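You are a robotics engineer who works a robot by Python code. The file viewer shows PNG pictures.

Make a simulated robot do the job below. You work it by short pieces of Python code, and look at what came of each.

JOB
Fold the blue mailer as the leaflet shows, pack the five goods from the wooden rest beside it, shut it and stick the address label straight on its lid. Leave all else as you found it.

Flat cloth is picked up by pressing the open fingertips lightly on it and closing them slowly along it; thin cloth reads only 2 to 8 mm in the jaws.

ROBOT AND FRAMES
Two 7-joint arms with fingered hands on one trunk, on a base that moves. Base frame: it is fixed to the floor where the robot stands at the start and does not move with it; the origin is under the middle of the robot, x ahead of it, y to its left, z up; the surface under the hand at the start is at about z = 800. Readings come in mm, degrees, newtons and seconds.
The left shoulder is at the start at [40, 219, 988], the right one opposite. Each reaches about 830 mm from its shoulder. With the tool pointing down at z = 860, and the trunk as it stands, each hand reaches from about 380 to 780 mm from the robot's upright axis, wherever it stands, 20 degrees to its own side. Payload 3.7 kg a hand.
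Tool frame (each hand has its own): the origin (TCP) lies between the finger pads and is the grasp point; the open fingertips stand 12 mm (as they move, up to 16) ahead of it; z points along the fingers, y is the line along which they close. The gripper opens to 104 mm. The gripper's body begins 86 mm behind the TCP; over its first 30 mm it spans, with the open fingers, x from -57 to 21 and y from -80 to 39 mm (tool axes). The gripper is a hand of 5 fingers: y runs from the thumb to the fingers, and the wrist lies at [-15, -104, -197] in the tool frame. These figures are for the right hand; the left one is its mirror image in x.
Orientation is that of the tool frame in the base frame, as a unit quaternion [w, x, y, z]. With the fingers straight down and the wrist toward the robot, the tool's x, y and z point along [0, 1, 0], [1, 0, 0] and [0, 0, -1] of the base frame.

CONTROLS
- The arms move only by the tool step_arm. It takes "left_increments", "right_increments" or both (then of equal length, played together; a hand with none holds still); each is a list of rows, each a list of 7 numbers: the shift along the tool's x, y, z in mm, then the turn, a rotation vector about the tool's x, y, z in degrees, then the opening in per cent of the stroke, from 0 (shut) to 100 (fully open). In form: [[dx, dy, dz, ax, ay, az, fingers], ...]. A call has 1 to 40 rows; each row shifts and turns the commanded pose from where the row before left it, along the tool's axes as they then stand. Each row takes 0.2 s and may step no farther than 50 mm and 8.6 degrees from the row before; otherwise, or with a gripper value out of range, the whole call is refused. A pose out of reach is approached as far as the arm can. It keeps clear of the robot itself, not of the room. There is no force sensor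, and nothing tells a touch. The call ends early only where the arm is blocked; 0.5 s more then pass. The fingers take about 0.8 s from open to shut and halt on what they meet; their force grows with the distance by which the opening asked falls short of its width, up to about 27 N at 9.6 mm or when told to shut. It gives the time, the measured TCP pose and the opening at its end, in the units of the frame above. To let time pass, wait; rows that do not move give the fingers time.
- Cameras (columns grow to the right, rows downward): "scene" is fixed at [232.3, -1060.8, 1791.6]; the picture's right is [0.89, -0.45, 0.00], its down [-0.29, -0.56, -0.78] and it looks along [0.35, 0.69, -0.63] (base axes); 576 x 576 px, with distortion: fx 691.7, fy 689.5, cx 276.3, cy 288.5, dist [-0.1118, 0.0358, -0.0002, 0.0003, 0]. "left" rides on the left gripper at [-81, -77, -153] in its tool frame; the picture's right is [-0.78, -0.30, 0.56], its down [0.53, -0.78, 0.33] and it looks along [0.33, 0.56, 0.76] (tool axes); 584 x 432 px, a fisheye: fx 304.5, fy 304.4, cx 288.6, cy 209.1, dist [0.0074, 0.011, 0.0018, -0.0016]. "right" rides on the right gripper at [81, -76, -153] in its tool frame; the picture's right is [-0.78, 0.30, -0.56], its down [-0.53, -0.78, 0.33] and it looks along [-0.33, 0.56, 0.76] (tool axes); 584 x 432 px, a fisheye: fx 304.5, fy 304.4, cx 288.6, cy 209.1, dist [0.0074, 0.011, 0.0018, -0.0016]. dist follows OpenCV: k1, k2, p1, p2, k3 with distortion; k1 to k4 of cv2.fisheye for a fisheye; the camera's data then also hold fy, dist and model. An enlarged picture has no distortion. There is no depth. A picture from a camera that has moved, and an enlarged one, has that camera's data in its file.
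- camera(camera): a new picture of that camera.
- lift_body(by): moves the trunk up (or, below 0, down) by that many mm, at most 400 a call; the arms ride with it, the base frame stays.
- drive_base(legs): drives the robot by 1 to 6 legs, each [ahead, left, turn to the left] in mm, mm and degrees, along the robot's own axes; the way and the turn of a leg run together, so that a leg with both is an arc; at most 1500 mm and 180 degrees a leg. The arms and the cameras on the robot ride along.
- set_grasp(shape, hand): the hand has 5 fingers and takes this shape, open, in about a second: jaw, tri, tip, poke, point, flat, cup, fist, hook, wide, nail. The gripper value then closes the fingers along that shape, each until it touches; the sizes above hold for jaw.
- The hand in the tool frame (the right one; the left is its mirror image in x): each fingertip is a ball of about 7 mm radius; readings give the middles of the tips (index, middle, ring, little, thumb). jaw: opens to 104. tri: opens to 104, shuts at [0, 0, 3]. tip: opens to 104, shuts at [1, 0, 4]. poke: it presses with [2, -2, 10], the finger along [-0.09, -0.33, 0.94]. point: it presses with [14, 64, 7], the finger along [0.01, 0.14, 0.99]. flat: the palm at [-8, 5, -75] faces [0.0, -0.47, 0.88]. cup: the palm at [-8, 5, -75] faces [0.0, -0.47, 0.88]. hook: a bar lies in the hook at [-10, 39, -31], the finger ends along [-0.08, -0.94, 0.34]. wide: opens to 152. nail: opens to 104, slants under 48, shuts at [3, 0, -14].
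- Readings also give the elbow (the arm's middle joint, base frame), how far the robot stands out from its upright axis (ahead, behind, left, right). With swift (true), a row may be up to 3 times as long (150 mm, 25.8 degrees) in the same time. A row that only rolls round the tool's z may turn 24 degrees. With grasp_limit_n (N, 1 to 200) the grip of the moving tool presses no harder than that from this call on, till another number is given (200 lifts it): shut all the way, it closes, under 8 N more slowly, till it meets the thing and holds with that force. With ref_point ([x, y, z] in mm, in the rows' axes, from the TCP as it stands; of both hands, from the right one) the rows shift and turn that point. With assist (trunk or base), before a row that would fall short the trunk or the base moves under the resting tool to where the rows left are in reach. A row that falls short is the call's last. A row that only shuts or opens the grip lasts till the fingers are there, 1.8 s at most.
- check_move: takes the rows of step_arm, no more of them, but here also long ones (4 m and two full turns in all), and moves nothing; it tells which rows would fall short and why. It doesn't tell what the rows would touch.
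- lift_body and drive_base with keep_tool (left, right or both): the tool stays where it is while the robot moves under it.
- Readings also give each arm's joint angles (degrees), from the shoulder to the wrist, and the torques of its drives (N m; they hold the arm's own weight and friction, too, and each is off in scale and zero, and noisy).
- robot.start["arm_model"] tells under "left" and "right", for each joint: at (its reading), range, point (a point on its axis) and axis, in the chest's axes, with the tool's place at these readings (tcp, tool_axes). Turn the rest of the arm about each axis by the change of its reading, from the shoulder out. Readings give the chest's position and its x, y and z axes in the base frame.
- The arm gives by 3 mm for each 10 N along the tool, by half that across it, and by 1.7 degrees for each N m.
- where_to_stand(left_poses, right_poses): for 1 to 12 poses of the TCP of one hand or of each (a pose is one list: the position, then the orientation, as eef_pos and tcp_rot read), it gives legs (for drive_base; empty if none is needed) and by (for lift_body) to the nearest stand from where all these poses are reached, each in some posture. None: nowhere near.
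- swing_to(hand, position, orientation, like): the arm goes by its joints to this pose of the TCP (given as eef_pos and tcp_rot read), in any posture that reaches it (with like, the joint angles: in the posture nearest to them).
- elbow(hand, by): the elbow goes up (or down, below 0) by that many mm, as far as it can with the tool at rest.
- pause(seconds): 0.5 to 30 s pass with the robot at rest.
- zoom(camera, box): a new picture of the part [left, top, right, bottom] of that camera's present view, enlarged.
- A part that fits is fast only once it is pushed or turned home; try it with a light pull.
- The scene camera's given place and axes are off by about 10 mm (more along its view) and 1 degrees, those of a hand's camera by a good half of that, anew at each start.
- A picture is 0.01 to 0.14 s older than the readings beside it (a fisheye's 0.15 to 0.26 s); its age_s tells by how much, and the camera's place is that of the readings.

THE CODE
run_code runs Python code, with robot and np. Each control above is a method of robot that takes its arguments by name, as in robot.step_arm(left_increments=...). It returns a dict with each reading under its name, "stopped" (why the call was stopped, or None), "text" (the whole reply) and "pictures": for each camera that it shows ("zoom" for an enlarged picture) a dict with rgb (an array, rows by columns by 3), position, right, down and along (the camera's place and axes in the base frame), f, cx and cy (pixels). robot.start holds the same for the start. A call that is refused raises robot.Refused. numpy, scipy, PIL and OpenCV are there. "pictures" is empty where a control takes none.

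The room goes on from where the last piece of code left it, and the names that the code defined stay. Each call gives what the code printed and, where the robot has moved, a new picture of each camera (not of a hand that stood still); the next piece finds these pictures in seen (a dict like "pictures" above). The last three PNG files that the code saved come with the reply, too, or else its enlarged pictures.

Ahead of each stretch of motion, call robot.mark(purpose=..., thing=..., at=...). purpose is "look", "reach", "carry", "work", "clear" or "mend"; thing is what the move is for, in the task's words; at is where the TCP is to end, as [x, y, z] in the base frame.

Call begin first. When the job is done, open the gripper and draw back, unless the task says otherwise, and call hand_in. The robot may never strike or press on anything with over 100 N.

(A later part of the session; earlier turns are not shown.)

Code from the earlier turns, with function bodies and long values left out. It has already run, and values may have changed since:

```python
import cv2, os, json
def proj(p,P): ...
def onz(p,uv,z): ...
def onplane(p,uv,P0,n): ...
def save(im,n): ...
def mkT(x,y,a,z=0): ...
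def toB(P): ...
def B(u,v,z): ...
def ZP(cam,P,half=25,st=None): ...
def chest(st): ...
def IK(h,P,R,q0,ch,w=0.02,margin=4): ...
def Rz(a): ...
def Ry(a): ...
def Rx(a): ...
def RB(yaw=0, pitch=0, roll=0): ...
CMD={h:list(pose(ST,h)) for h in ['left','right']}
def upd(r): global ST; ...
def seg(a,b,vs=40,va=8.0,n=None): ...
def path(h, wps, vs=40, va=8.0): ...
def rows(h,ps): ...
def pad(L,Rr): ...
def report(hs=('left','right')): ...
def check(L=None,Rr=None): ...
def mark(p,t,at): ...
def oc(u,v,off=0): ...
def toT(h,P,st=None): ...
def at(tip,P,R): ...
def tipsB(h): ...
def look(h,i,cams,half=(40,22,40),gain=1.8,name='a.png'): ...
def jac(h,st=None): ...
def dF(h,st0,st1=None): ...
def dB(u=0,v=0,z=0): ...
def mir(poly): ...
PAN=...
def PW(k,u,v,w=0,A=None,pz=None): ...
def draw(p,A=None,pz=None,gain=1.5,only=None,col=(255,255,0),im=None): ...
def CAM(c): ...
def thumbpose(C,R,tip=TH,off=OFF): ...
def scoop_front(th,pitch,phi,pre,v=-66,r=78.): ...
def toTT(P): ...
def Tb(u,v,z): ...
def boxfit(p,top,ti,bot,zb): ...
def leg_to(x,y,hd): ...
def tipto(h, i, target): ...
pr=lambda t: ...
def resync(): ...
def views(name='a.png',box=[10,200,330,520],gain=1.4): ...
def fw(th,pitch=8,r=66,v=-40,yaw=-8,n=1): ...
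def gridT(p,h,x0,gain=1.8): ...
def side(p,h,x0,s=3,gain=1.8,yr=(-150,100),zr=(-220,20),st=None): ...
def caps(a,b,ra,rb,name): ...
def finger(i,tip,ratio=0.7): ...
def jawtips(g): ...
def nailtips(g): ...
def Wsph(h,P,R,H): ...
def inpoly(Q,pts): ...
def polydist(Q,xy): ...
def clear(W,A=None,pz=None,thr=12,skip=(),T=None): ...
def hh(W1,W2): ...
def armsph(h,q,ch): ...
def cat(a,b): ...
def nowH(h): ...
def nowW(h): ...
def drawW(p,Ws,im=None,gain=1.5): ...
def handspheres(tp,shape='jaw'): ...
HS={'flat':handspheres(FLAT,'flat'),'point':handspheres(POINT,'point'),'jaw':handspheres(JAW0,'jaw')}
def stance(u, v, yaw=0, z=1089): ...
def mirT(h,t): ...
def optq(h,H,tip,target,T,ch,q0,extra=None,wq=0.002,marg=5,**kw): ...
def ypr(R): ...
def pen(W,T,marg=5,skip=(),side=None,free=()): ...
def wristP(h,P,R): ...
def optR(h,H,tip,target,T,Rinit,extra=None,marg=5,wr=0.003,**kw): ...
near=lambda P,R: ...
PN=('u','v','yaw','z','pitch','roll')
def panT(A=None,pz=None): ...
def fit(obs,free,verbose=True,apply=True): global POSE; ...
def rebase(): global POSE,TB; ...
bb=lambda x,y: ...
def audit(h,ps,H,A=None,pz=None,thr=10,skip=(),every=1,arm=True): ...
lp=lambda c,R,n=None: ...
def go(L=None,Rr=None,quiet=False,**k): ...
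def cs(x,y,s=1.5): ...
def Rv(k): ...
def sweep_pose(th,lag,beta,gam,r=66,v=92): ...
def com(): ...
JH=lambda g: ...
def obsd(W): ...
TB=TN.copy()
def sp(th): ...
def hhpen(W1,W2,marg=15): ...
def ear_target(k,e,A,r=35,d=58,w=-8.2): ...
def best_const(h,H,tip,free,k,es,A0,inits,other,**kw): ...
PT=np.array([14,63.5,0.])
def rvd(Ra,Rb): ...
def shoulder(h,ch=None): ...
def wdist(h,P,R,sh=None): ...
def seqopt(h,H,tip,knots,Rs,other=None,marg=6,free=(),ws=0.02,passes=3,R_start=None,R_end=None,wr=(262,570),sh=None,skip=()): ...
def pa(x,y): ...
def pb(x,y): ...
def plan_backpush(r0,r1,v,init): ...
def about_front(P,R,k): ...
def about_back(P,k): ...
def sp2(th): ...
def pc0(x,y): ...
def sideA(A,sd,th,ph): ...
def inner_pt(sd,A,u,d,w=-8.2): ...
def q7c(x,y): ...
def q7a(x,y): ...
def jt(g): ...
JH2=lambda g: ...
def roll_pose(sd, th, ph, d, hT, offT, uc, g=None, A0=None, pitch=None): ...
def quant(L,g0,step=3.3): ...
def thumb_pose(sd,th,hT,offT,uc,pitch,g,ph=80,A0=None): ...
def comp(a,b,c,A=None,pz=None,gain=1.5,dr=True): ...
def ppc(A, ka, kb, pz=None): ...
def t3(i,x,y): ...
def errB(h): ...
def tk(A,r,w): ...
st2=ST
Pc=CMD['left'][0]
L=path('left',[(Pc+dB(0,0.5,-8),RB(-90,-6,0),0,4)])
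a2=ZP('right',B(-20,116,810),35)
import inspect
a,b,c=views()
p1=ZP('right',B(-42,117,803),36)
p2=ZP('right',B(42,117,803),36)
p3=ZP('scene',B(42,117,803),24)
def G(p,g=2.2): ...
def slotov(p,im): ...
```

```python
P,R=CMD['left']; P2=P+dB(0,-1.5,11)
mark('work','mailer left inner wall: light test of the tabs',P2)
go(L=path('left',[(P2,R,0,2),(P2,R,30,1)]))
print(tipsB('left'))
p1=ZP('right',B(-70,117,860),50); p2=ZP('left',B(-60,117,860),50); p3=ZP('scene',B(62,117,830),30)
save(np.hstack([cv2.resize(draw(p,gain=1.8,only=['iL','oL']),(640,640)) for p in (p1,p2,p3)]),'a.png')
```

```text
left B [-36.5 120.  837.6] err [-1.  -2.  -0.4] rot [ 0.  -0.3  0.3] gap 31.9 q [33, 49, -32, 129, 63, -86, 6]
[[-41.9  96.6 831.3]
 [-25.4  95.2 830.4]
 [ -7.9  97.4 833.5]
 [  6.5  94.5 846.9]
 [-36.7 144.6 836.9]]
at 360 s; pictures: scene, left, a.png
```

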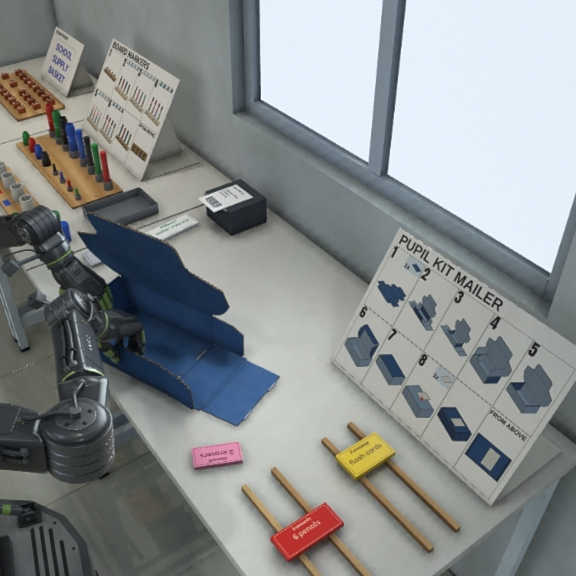

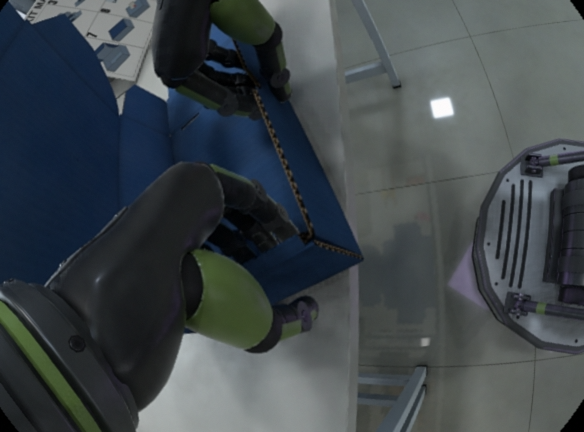

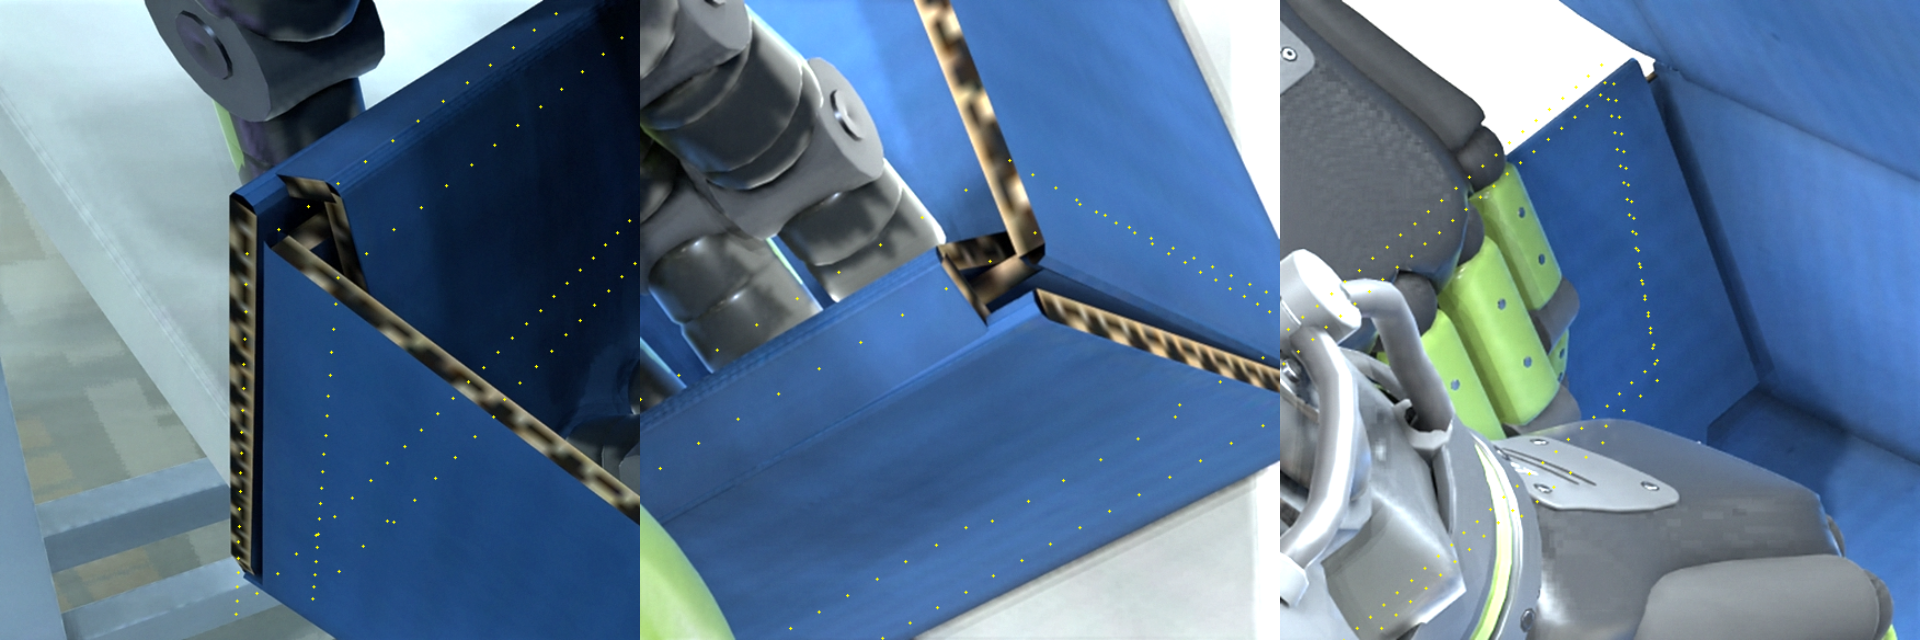

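```python
p1=ZP('left',B(42,-117.4,802),18); p2=ZP('scene',B(42,-117.4,802),14); p3=ZP('scene',B(42,-287,802),16)
save(np.hstack([cv2.resize(G(p,1.8),(640,640)) for p in (p1,p2,p3)]),'a.png')
q1=ZP('scene',B(55,95,805),14); q2=ZP('right',B(-76,119,878),16); q3=ZP('left',B(-76,119,878),22)
save(np.hstack([cv2.resize(G(p,2.0),(640,640)) for p in (q1,q2,q3)]),'b.png')
for k in ['eFL','oL','sL','iL','front','fL','tuck','lid']: print(k,PAN[k])
```

```text
eFL ('front', (0, 120.5), (1, 0), [(-82, 120.5), (-82, 192), (-86, 196), (-140, 196), (-152.3, 171), (-156, 120.5)])
oL ('floor', (0, 123.3), (1, 0), [(-80.5, 123.3), (80.5, 123.3), (80.5, 202.5), (-80.5, 202.5)])
sL ('oL', (0, 202.5), (1, 0), [(-77, 202.5), (77, 202.5), (77, 208.5), (-77, 208.5)])
iL ('sL', (0, 208.5), (1, 0), [(-77, 208.5), (77, 208.5), (73.6, 285.5), (57, 285.5), (55, 288.7), (29, 288.7), (27, 285.5), (-27, 285.5), (-29, 288.7), (-55, 288.7), (-57, 285.5), (-73.6, 285.5)])
front ('floor', (-79.5, 0), (0, 1), [(-79.5, -121), (-79.5, 121), (-158, 121), (-158, 11), (-150, 8), (-147, 0), (-150, -8), (-158, -11), (-158, -121)])
fL ('lid', (0, 112.5), (1, 0), [(160, 112.5), (163, 124), (177, 147), (200, 166), (226.5, 182), (282.5, 182), (307, 112.5)])
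tuck ('lid', (313.7, 0), (0, -1), [(313.7, -108), (313.7, 108), (365, 108), (380, 102), (386.5, 86), (386.5, -86), (380, -102), (365, -108)])
lid ('back', (158, 0), (0, -1), [(158, -113), (158, 113), (313.7, 113), (313.7, -113)])
at 360 s; pictures: a.png, b.png
```

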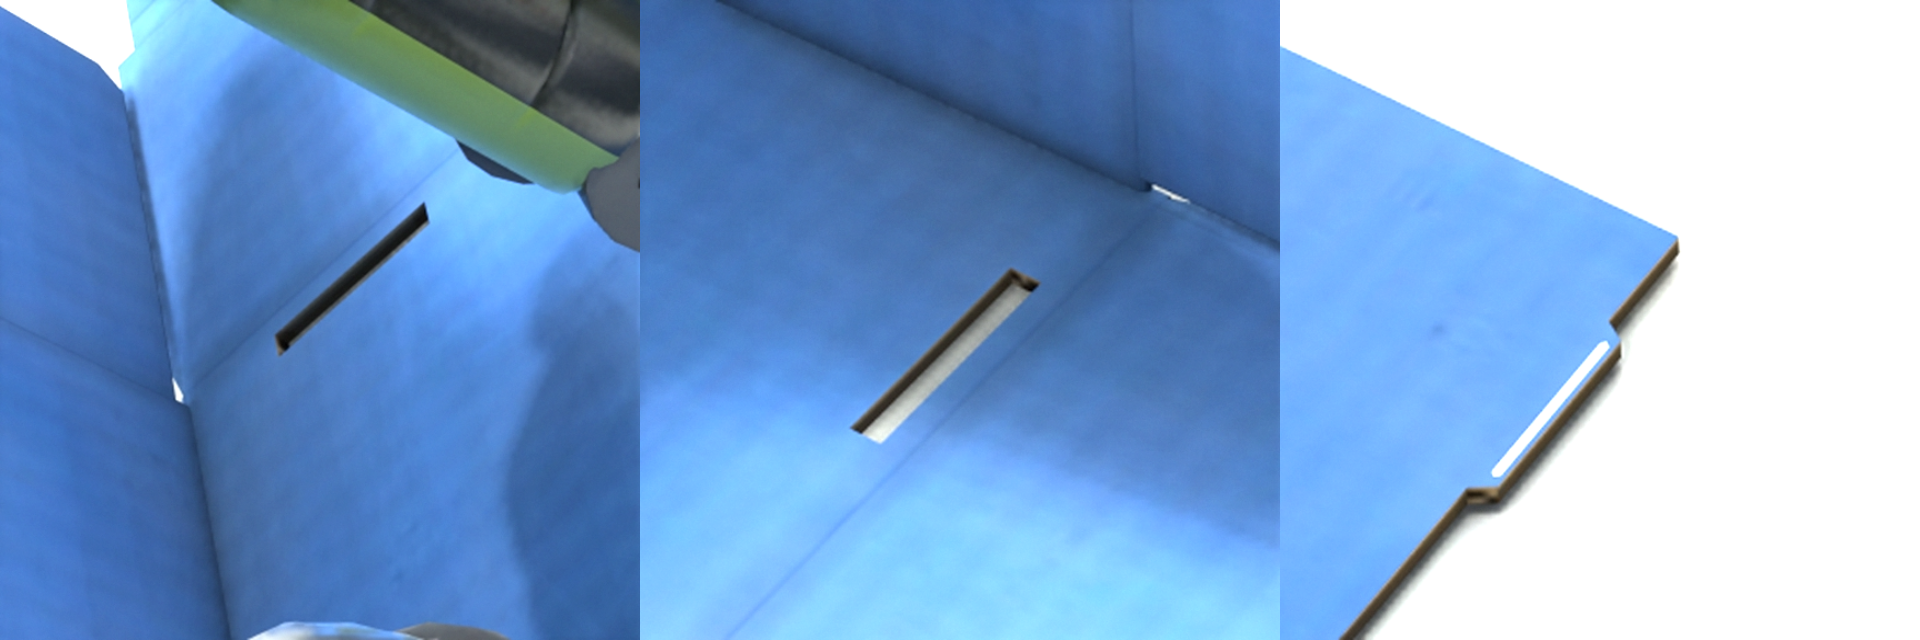

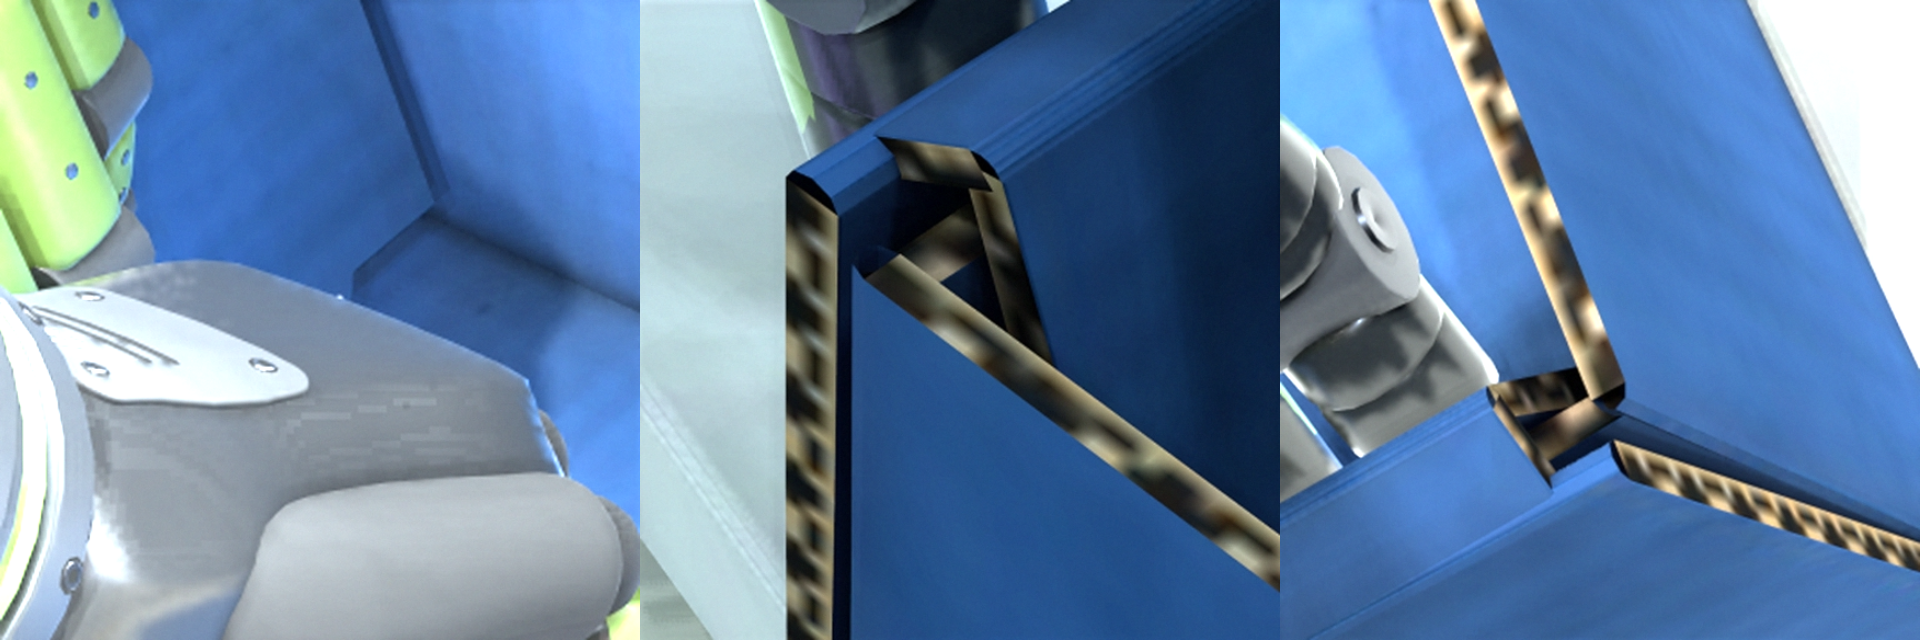

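```python
def tt(p,i,x,y): s=p['rgb'].shape[0]/640; return [(x-640*i+0.5)*s-0.5,(y+0.5)*s-0.5]
print('slot',[toB(onz(p2,tt(p2,1,*x),802.4))[:2].round(1).tolist() for x in [(851,428),(880,443),(1039,285),(1012,268),(1150,195),(740,620),(900,455)]])
U=TB[:3,0]
def onu(p,i,x,u): return toB(onplane(p,tt(p,i,*x),B(u,0,800),U))[1:].round(1).tolist()
print('outer',[onu(q2,1,x,-80.5) for x in [(788,178),(838,215),(788,630),(835,630)]])
print('strip',[onu(q2,1,x,-77) for x in [(878,137),(975,153),(900,180),(993,192)]])
print('inner',[onu(q2,1,x,u) for x,u in [((970,190),-77),((1001,176),-77),((1008,335),-76),((1050,365),-76)]])
print('front top',[onu(q2,1,x,u) for x,u in [((865,275),-80.5),((900,255),-78.5),((1270,585),-80.5)]])
print('L outer',[onu(q3,2,x,-80.5) for x in [(1615,442),(1618,470),(1915,545),(1915,570)]])
print('L strip',[onu(q3,2,x,-77) for x in [(1490,390),(1493,410),(1552,490),(1552,470)]])
print('L inner',[onu(q3,2,x,u) for x,u in [((1490,388),-77),((1508,418),-77),((1580,368),-76),((1588,398),-76)]])
print('tab corner',toB(onz(q1,tt(q1,0,432,208),804.5)),toB(onz(q1,tt(q1,0,352,274),804.5)))
```

```text
slot [[18.6, -117.1], [18.2, -121.7], [50.7, -123.5], [51.6, -118.9], [70.9, -126.8], [-14.8, -123.7], [17.7, -125.0]]
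outer [[124.8, 886.8], [122.6, 886.6], [124.5, 848.7], [121.9, 851.8]]
strip [[123.3, 888.5], [119.0, 891.8], [122.2, 886.7], [118.1, 890.2]]
inner [[119.1, 889.3], [117.8, 891.6], [117.2, 879.8], [115.1, 879.7]]
front top [[121.3, 883.8], [121.0, 883.9], [101.0, 881.5]]
L outer [[133.8, 897.0], [135.7, 898.3], [133.1, 852.2], [135.3, 855.2]]
L strip [[129.5, 900.8], [130.8, 901.5], [134.8, 898.5], [133.5, 897.4]]
L inner [[129.3, 900.7], [131.0, 900.1], [123.9, 884.4], [126.1, 885.3]]
tab corner [ 81.7  96.9 804.5] [ 65.9  97.8 804.5]
at 360 s; pictures: none, as the robot has not moved
```

```python
P,R=CMD['left']; P2=P+dB(3,-1,0)
mark('work','mailer left inner wall: hold it over the slots',P2)
go(L=path('left',[(P2,R,0,2),(P2,R,0,1)]),grasp_limit_n=12)
print(tipsB('left'))
q1=ZP('scene',B(70,110,830),24); q2=ZP('right',B(-76,119,878),16); q3=ZP('left',B(-76,119,878),22)
save(np.hstack([cv2.resize(G(p,2.0),(640,640)) for p in (q1,q2,q3)]),'b.png')
a,b,c=views()
```

```text
left B [-32.1 119.3 838.5] err [ 0.4 -1.7  0.5] rot [ 0.  -0.3  0.3] gap 20.8 q [34, 48, -32, 128, 63, -86, 6]
[[-37.2  96.4 831.8]
 [-20.9  94.6 831.3]
 [ -3.9  96.4 835.3]
 [  9.9  99.8 849.2]
 [-32.2 132.5 835.7]]
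at 361 s; pictures: scene, left, b.png, a.png
```

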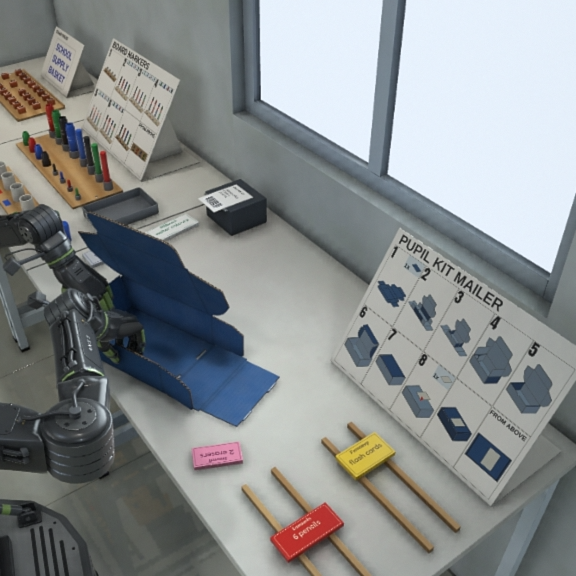

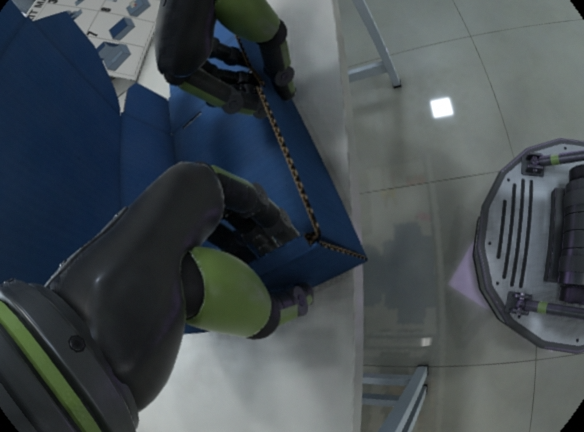

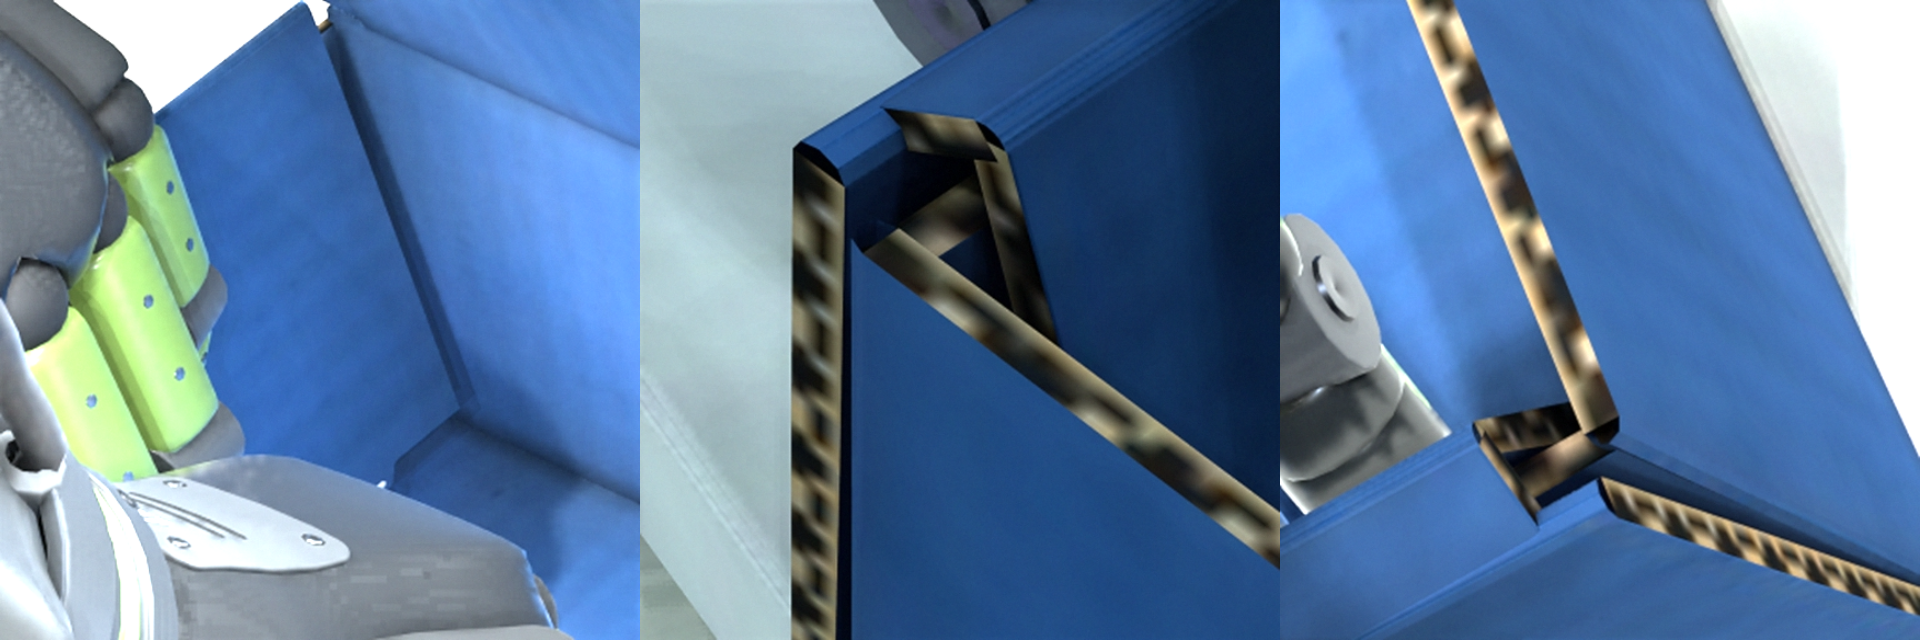

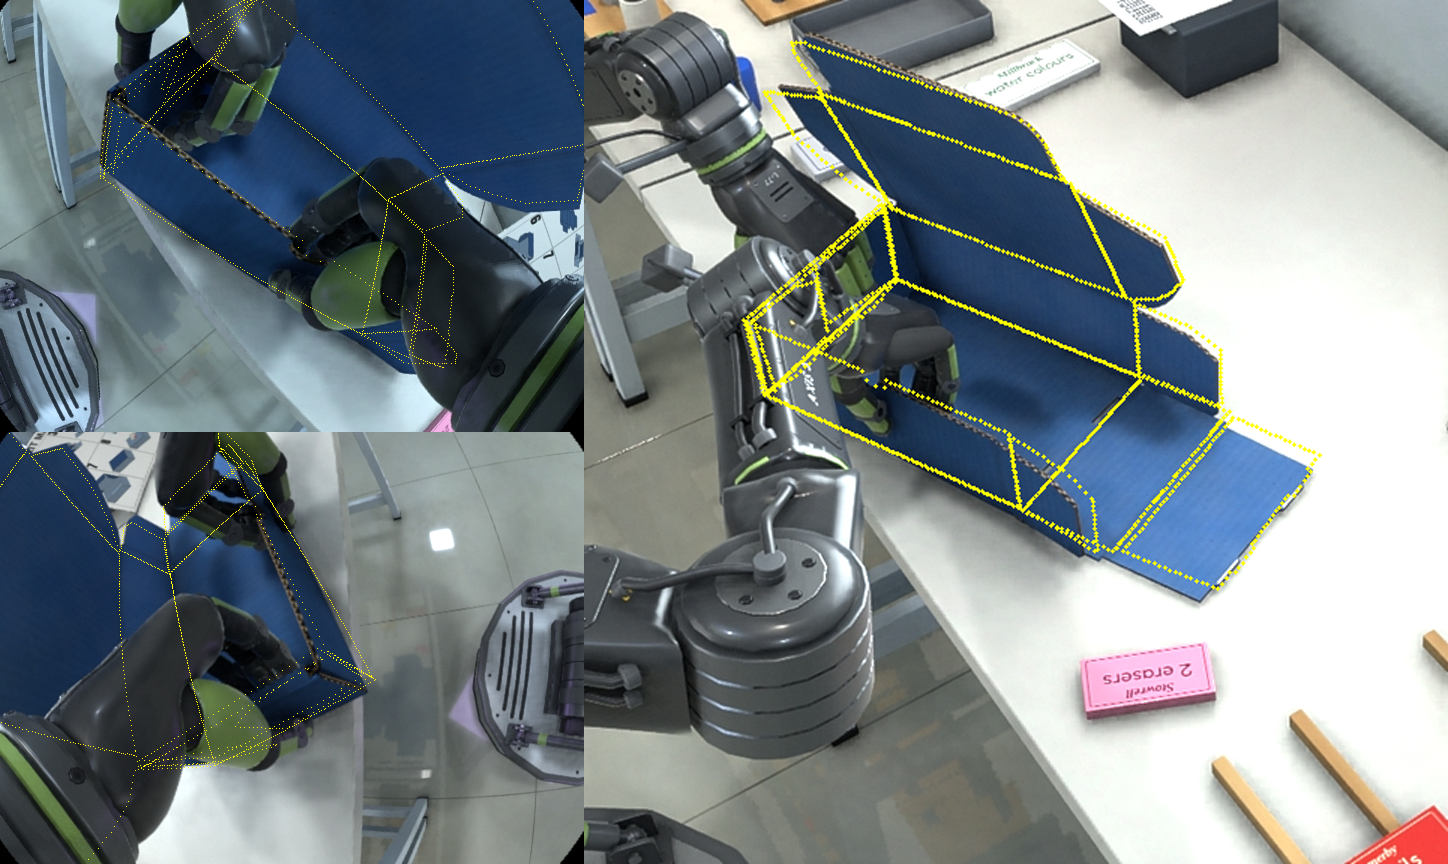

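```python
print(clear(nowW('left')))
P,R=CMD['left']; P2=P+dB(-1.5,1,0)
go(L=path('left',[(P2,R,0,2),(P2,R,0,2)]),grasp_limit_n=200)
print(tipsB('left'))
q1=ZP('scene',B(70,110,830),24); q2=ZP('right',B(-76,119,878),16); q3=ZP('left',B(-76,119,878),22)
save(np.hstack([cv2.resize(G(p,2.0),(640,640)) for p in (q1,q2,q3)]),'b.png')
```

```text
[('eFL', 'thumb2', -0.5), ('oL', 'thumb2', -1.7), ('sL', 'thumb1', 7.8), ('iL', 'thumb2', 4.3)]
left B [-34.8 122.1 836.3] err [-0.8  0.1 -1.7] rot [ 0.5 -0.3  0.1] gap 14.7 q [33, 49, -32, 129, 63, -86, 6]
[[-40.1 108.7 831.6]
 [-23.7 106.2 833.4]
 [ -6.6 105.  835.4]
 [  7.8 103.5 848.2]
 [-34.  125.8 835.7]]
at 363 s; pictures: scene, left, b.png
```

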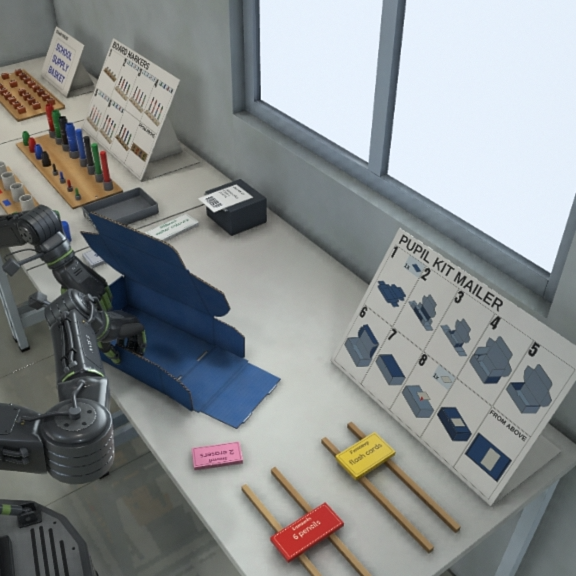

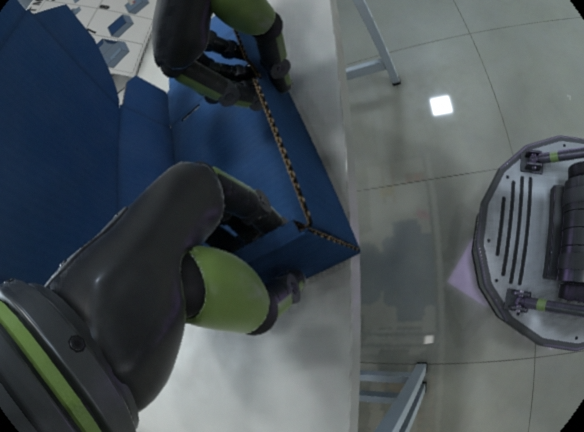

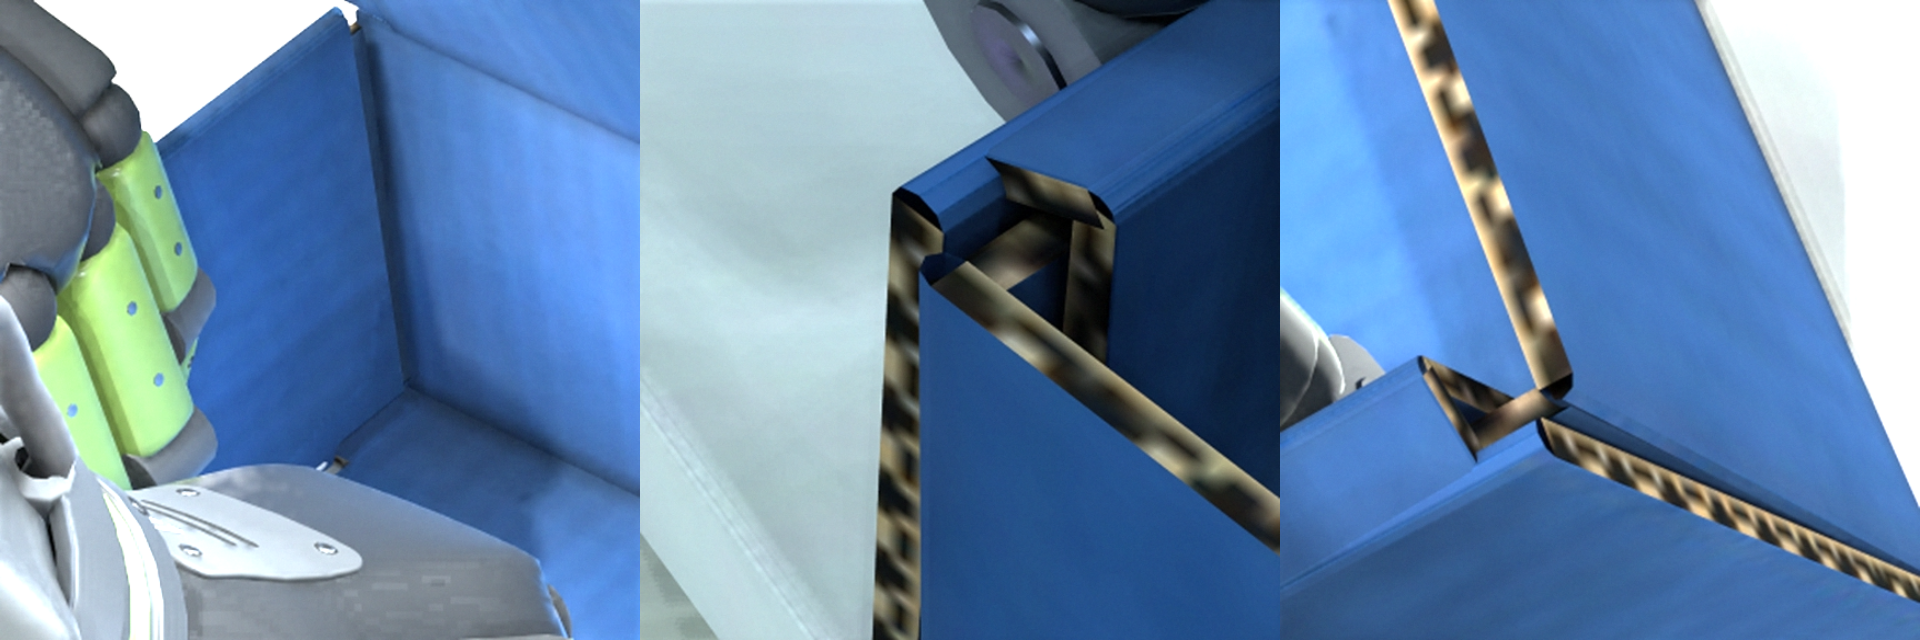

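```python
print('strip',[onu(q2,1,x,-77) for x in [(988,158),(1088,191),(1003,196),(1103,229)]])
print('outer',[onu(q2,1,x,-80.5) for x in [(893,192),(942,228),(875,630),(920,630)]])
print('inner',[onu(q2,1,x,u) for x,u in [((1073,225),-77),((1114,222),-77),((1065,335),-76),((1107,360),-76)]])
s1=ZP('scene',B(0,-230,802),50); s2=ZP('scene',B(50,0,1000),85); s3=ZP('scene',B(-79,-140,850),35)
save(np.hstack([cv2.resize(draw(p,gain=1.6),(640,640)) for p in (s1,s2,s3)]),'a.png')
```

```text
strip [[118.3, 891.7], [113.9, 894.1], [117.5, 890.0], [113.1, 892.4]]
outer [[120.0, 890.4], [117.9, 890.3], [120.1, 854.3], [117.7, 857.1]]
inner [[114.4, 891.3], [112.7, 893.3], [114.6, 882.2], [112.6, 882.5]]
at 363 s; pictures: a.png
```

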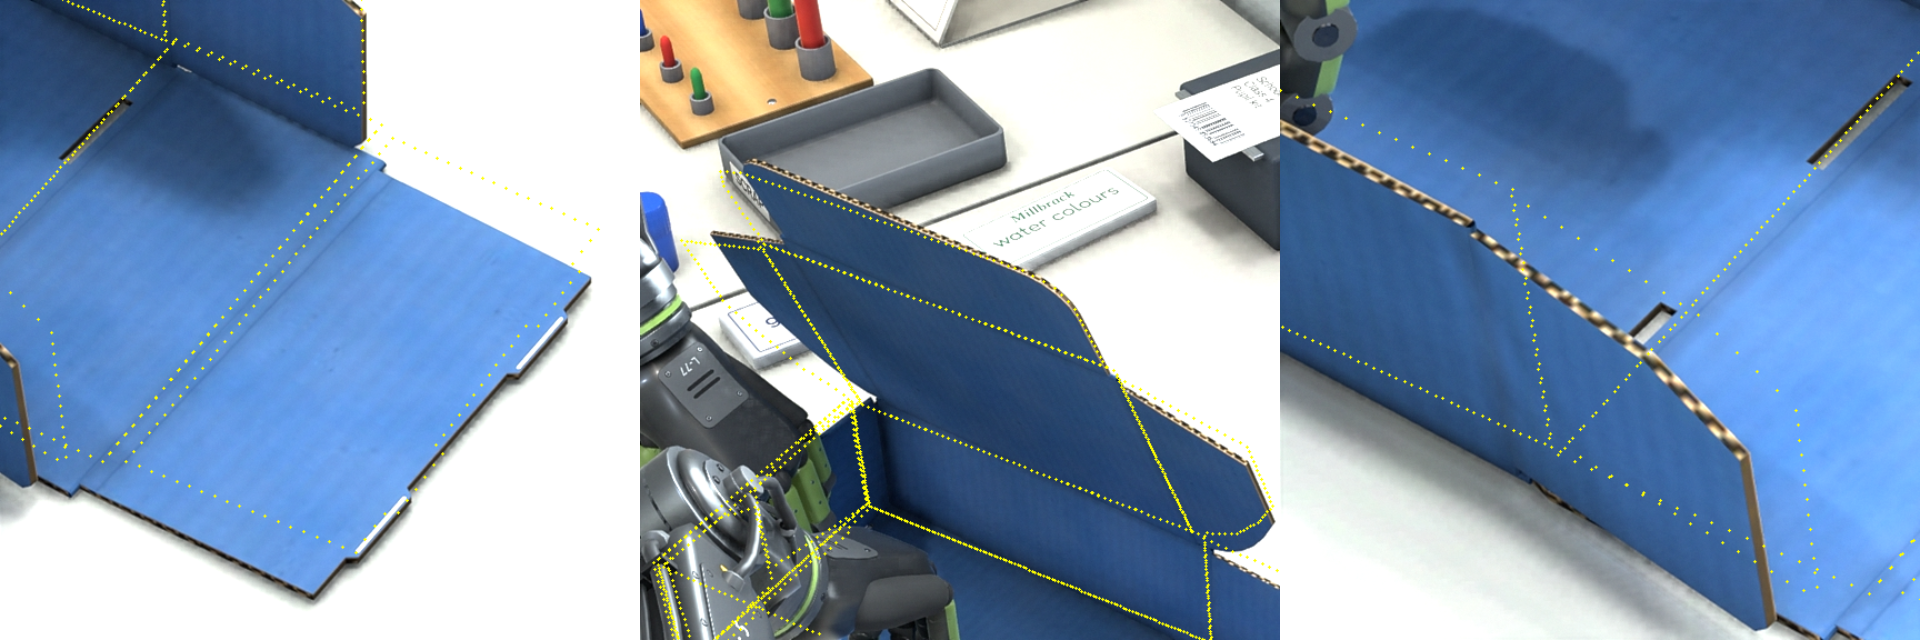

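```python
obs=[(s1,tt(s1,0,590,276),'iR',(73.6,-285.5,1)),(s1,tt(s1,0,314,595),'iR',(-73.6,-285.5,1)),(s1,tt(s1,0,72,492),'oR',(-80.5,-202.5,1)),(s1,tt(s1,0,385,164),'oR',(80.5,-202.5,1)),
(q1,tt(q1,0,408,388),'floor',(78.5,117,1)),(q2,tt(q2,1,915,208),'oL',(-80.5,202.5,0)),(q3,tt(q3,2,1540,432),'oL',(-80.5,202.5,0)),
(s2,tt(s2,1,1123,385),'lid',(310,-112.5,0)),(s2,tt(s2,1,782,243),'lid',(310,112.5,0)),(s2,tt(s2,1,712,234),'fL',(282.5,182,0)),(s2,tt(s2,1,1249,462),'fR',(282.5,-182,0)),(s3,tt(s3,2,1473,225),'front',(-157,-120.5,0))]
print(PN)
A_,pz_=fit(obs,PN[:3]+['lid','fL','fR','oL'],apply=True)
```

```text
('u', 'v', 'yaw', 'z', 'pitch', 'roll')
Traceback (most recent call last):
  File "code194", line 5, in <module>
    A_,pz_=fit(obs,PN[:3]+['lid','fL','fR','oL'],apply=True)
                   ~~~~~~^~~~~~~~~~~~~~~~~~~~~~~
TypeError: can only concatenate tuple (not "list") to tuple
at 363 s; pictures: none, as the robot has not moved
```

```python
A_,pz_=fit(obs,['u','v','yaw','lid','fL','fR','oL'],apply=True)
print(tipsB('left'),tipsB('right'))
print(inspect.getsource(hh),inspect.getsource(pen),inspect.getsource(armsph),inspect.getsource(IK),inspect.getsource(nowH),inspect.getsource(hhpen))
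print(PT, {k:(len(v[0]),sorted(set(v[2]))) for k,v in HS.items()})
```

```text
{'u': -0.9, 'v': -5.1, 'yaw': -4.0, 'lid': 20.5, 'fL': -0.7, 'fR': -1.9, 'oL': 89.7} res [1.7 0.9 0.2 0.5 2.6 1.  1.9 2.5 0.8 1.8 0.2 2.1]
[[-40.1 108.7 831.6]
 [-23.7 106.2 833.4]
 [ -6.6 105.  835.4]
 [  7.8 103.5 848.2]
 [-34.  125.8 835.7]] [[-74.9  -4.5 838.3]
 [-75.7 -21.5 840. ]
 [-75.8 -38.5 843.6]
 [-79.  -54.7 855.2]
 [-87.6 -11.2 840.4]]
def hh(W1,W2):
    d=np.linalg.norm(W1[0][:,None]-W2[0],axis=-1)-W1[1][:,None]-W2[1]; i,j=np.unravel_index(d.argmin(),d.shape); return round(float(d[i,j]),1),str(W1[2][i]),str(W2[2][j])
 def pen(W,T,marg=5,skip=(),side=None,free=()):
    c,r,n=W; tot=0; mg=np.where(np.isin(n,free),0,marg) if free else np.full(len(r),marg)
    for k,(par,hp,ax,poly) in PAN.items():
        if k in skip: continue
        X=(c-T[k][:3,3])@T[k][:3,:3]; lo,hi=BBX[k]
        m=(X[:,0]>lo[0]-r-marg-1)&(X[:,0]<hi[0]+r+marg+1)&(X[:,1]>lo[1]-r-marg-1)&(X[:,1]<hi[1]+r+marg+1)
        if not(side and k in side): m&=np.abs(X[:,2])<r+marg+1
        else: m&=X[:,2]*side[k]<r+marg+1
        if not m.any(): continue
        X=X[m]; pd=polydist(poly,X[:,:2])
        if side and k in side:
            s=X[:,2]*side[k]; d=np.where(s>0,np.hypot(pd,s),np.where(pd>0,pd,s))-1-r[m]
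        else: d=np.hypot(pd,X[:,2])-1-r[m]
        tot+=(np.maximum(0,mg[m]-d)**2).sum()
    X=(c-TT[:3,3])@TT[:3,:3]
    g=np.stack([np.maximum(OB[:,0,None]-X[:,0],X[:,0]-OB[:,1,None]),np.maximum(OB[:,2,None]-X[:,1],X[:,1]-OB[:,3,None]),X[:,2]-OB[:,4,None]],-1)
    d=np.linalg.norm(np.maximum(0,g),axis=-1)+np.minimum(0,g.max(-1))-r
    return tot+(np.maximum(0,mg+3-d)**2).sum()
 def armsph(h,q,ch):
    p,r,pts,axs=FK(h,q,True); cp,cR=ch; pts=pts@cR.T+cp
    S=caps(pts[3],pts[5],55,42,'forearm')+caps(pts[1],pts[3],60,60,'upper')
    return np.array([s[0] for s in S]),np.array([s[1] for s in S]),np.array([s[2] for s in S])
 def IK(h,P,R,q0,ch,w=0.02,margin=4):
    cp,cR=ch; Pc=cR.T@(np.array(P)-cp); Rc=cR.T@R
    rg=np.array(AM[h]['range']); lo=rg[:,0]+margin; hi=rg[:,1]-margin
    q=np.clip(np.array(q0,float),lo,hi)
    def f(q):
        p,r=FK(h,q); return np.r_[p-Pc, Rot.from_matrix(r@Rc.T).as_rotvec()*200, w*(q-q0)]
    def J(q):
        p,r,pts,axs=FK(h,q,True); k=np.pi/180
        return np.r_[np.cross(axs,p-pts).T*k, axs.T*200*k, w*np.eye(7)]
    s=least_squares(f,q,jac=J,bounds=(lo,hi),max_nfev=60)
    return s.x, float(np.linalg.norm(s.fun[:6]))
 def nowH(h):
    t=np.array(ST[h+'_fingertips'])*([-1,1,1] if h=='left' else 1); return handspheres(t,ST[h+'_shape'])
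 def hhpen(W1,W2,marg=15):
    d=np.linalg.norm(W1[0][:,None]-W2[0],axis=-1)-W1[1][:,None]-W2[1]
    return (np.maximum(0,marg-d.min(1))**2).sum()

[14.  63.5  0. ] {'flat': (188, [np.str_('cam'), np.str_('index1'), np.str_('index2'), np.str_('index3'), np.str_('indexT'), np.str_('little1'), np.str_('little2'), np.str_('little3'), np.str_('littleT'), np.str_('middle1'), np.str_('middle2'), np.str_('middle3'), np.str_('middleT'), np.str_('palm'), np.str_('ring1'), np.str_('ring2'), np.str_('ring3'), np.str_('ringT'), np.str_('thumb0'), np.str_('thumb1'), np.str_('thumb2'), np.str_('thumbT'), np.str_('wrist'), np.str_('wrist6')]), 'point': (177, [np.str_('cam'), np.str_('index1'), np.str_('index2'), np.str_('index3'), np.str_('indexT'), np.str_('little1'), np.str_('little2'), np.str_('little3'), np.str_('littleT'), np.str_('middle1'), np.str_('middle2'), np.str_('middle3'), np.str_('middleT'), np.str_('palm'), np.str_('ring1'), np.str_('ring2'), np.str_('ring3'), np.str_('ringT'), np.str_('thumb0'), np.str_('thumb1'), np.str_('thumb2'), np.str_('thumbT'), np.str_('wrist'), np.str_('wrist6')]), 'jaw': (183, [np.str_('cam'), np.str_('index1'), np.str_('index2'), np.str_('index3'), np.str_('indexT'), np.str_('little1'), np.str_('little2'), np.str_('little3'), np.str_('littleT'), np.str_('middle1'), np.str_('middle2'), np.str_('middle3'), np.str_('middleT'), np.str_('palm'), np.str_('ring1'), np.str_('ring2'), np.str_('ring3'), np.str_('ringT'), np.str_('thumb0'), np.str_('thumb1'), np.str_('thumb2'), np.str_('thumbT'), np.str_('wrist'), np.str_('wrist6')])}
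at 363 s; pictures: none, as the robot has not moved
```

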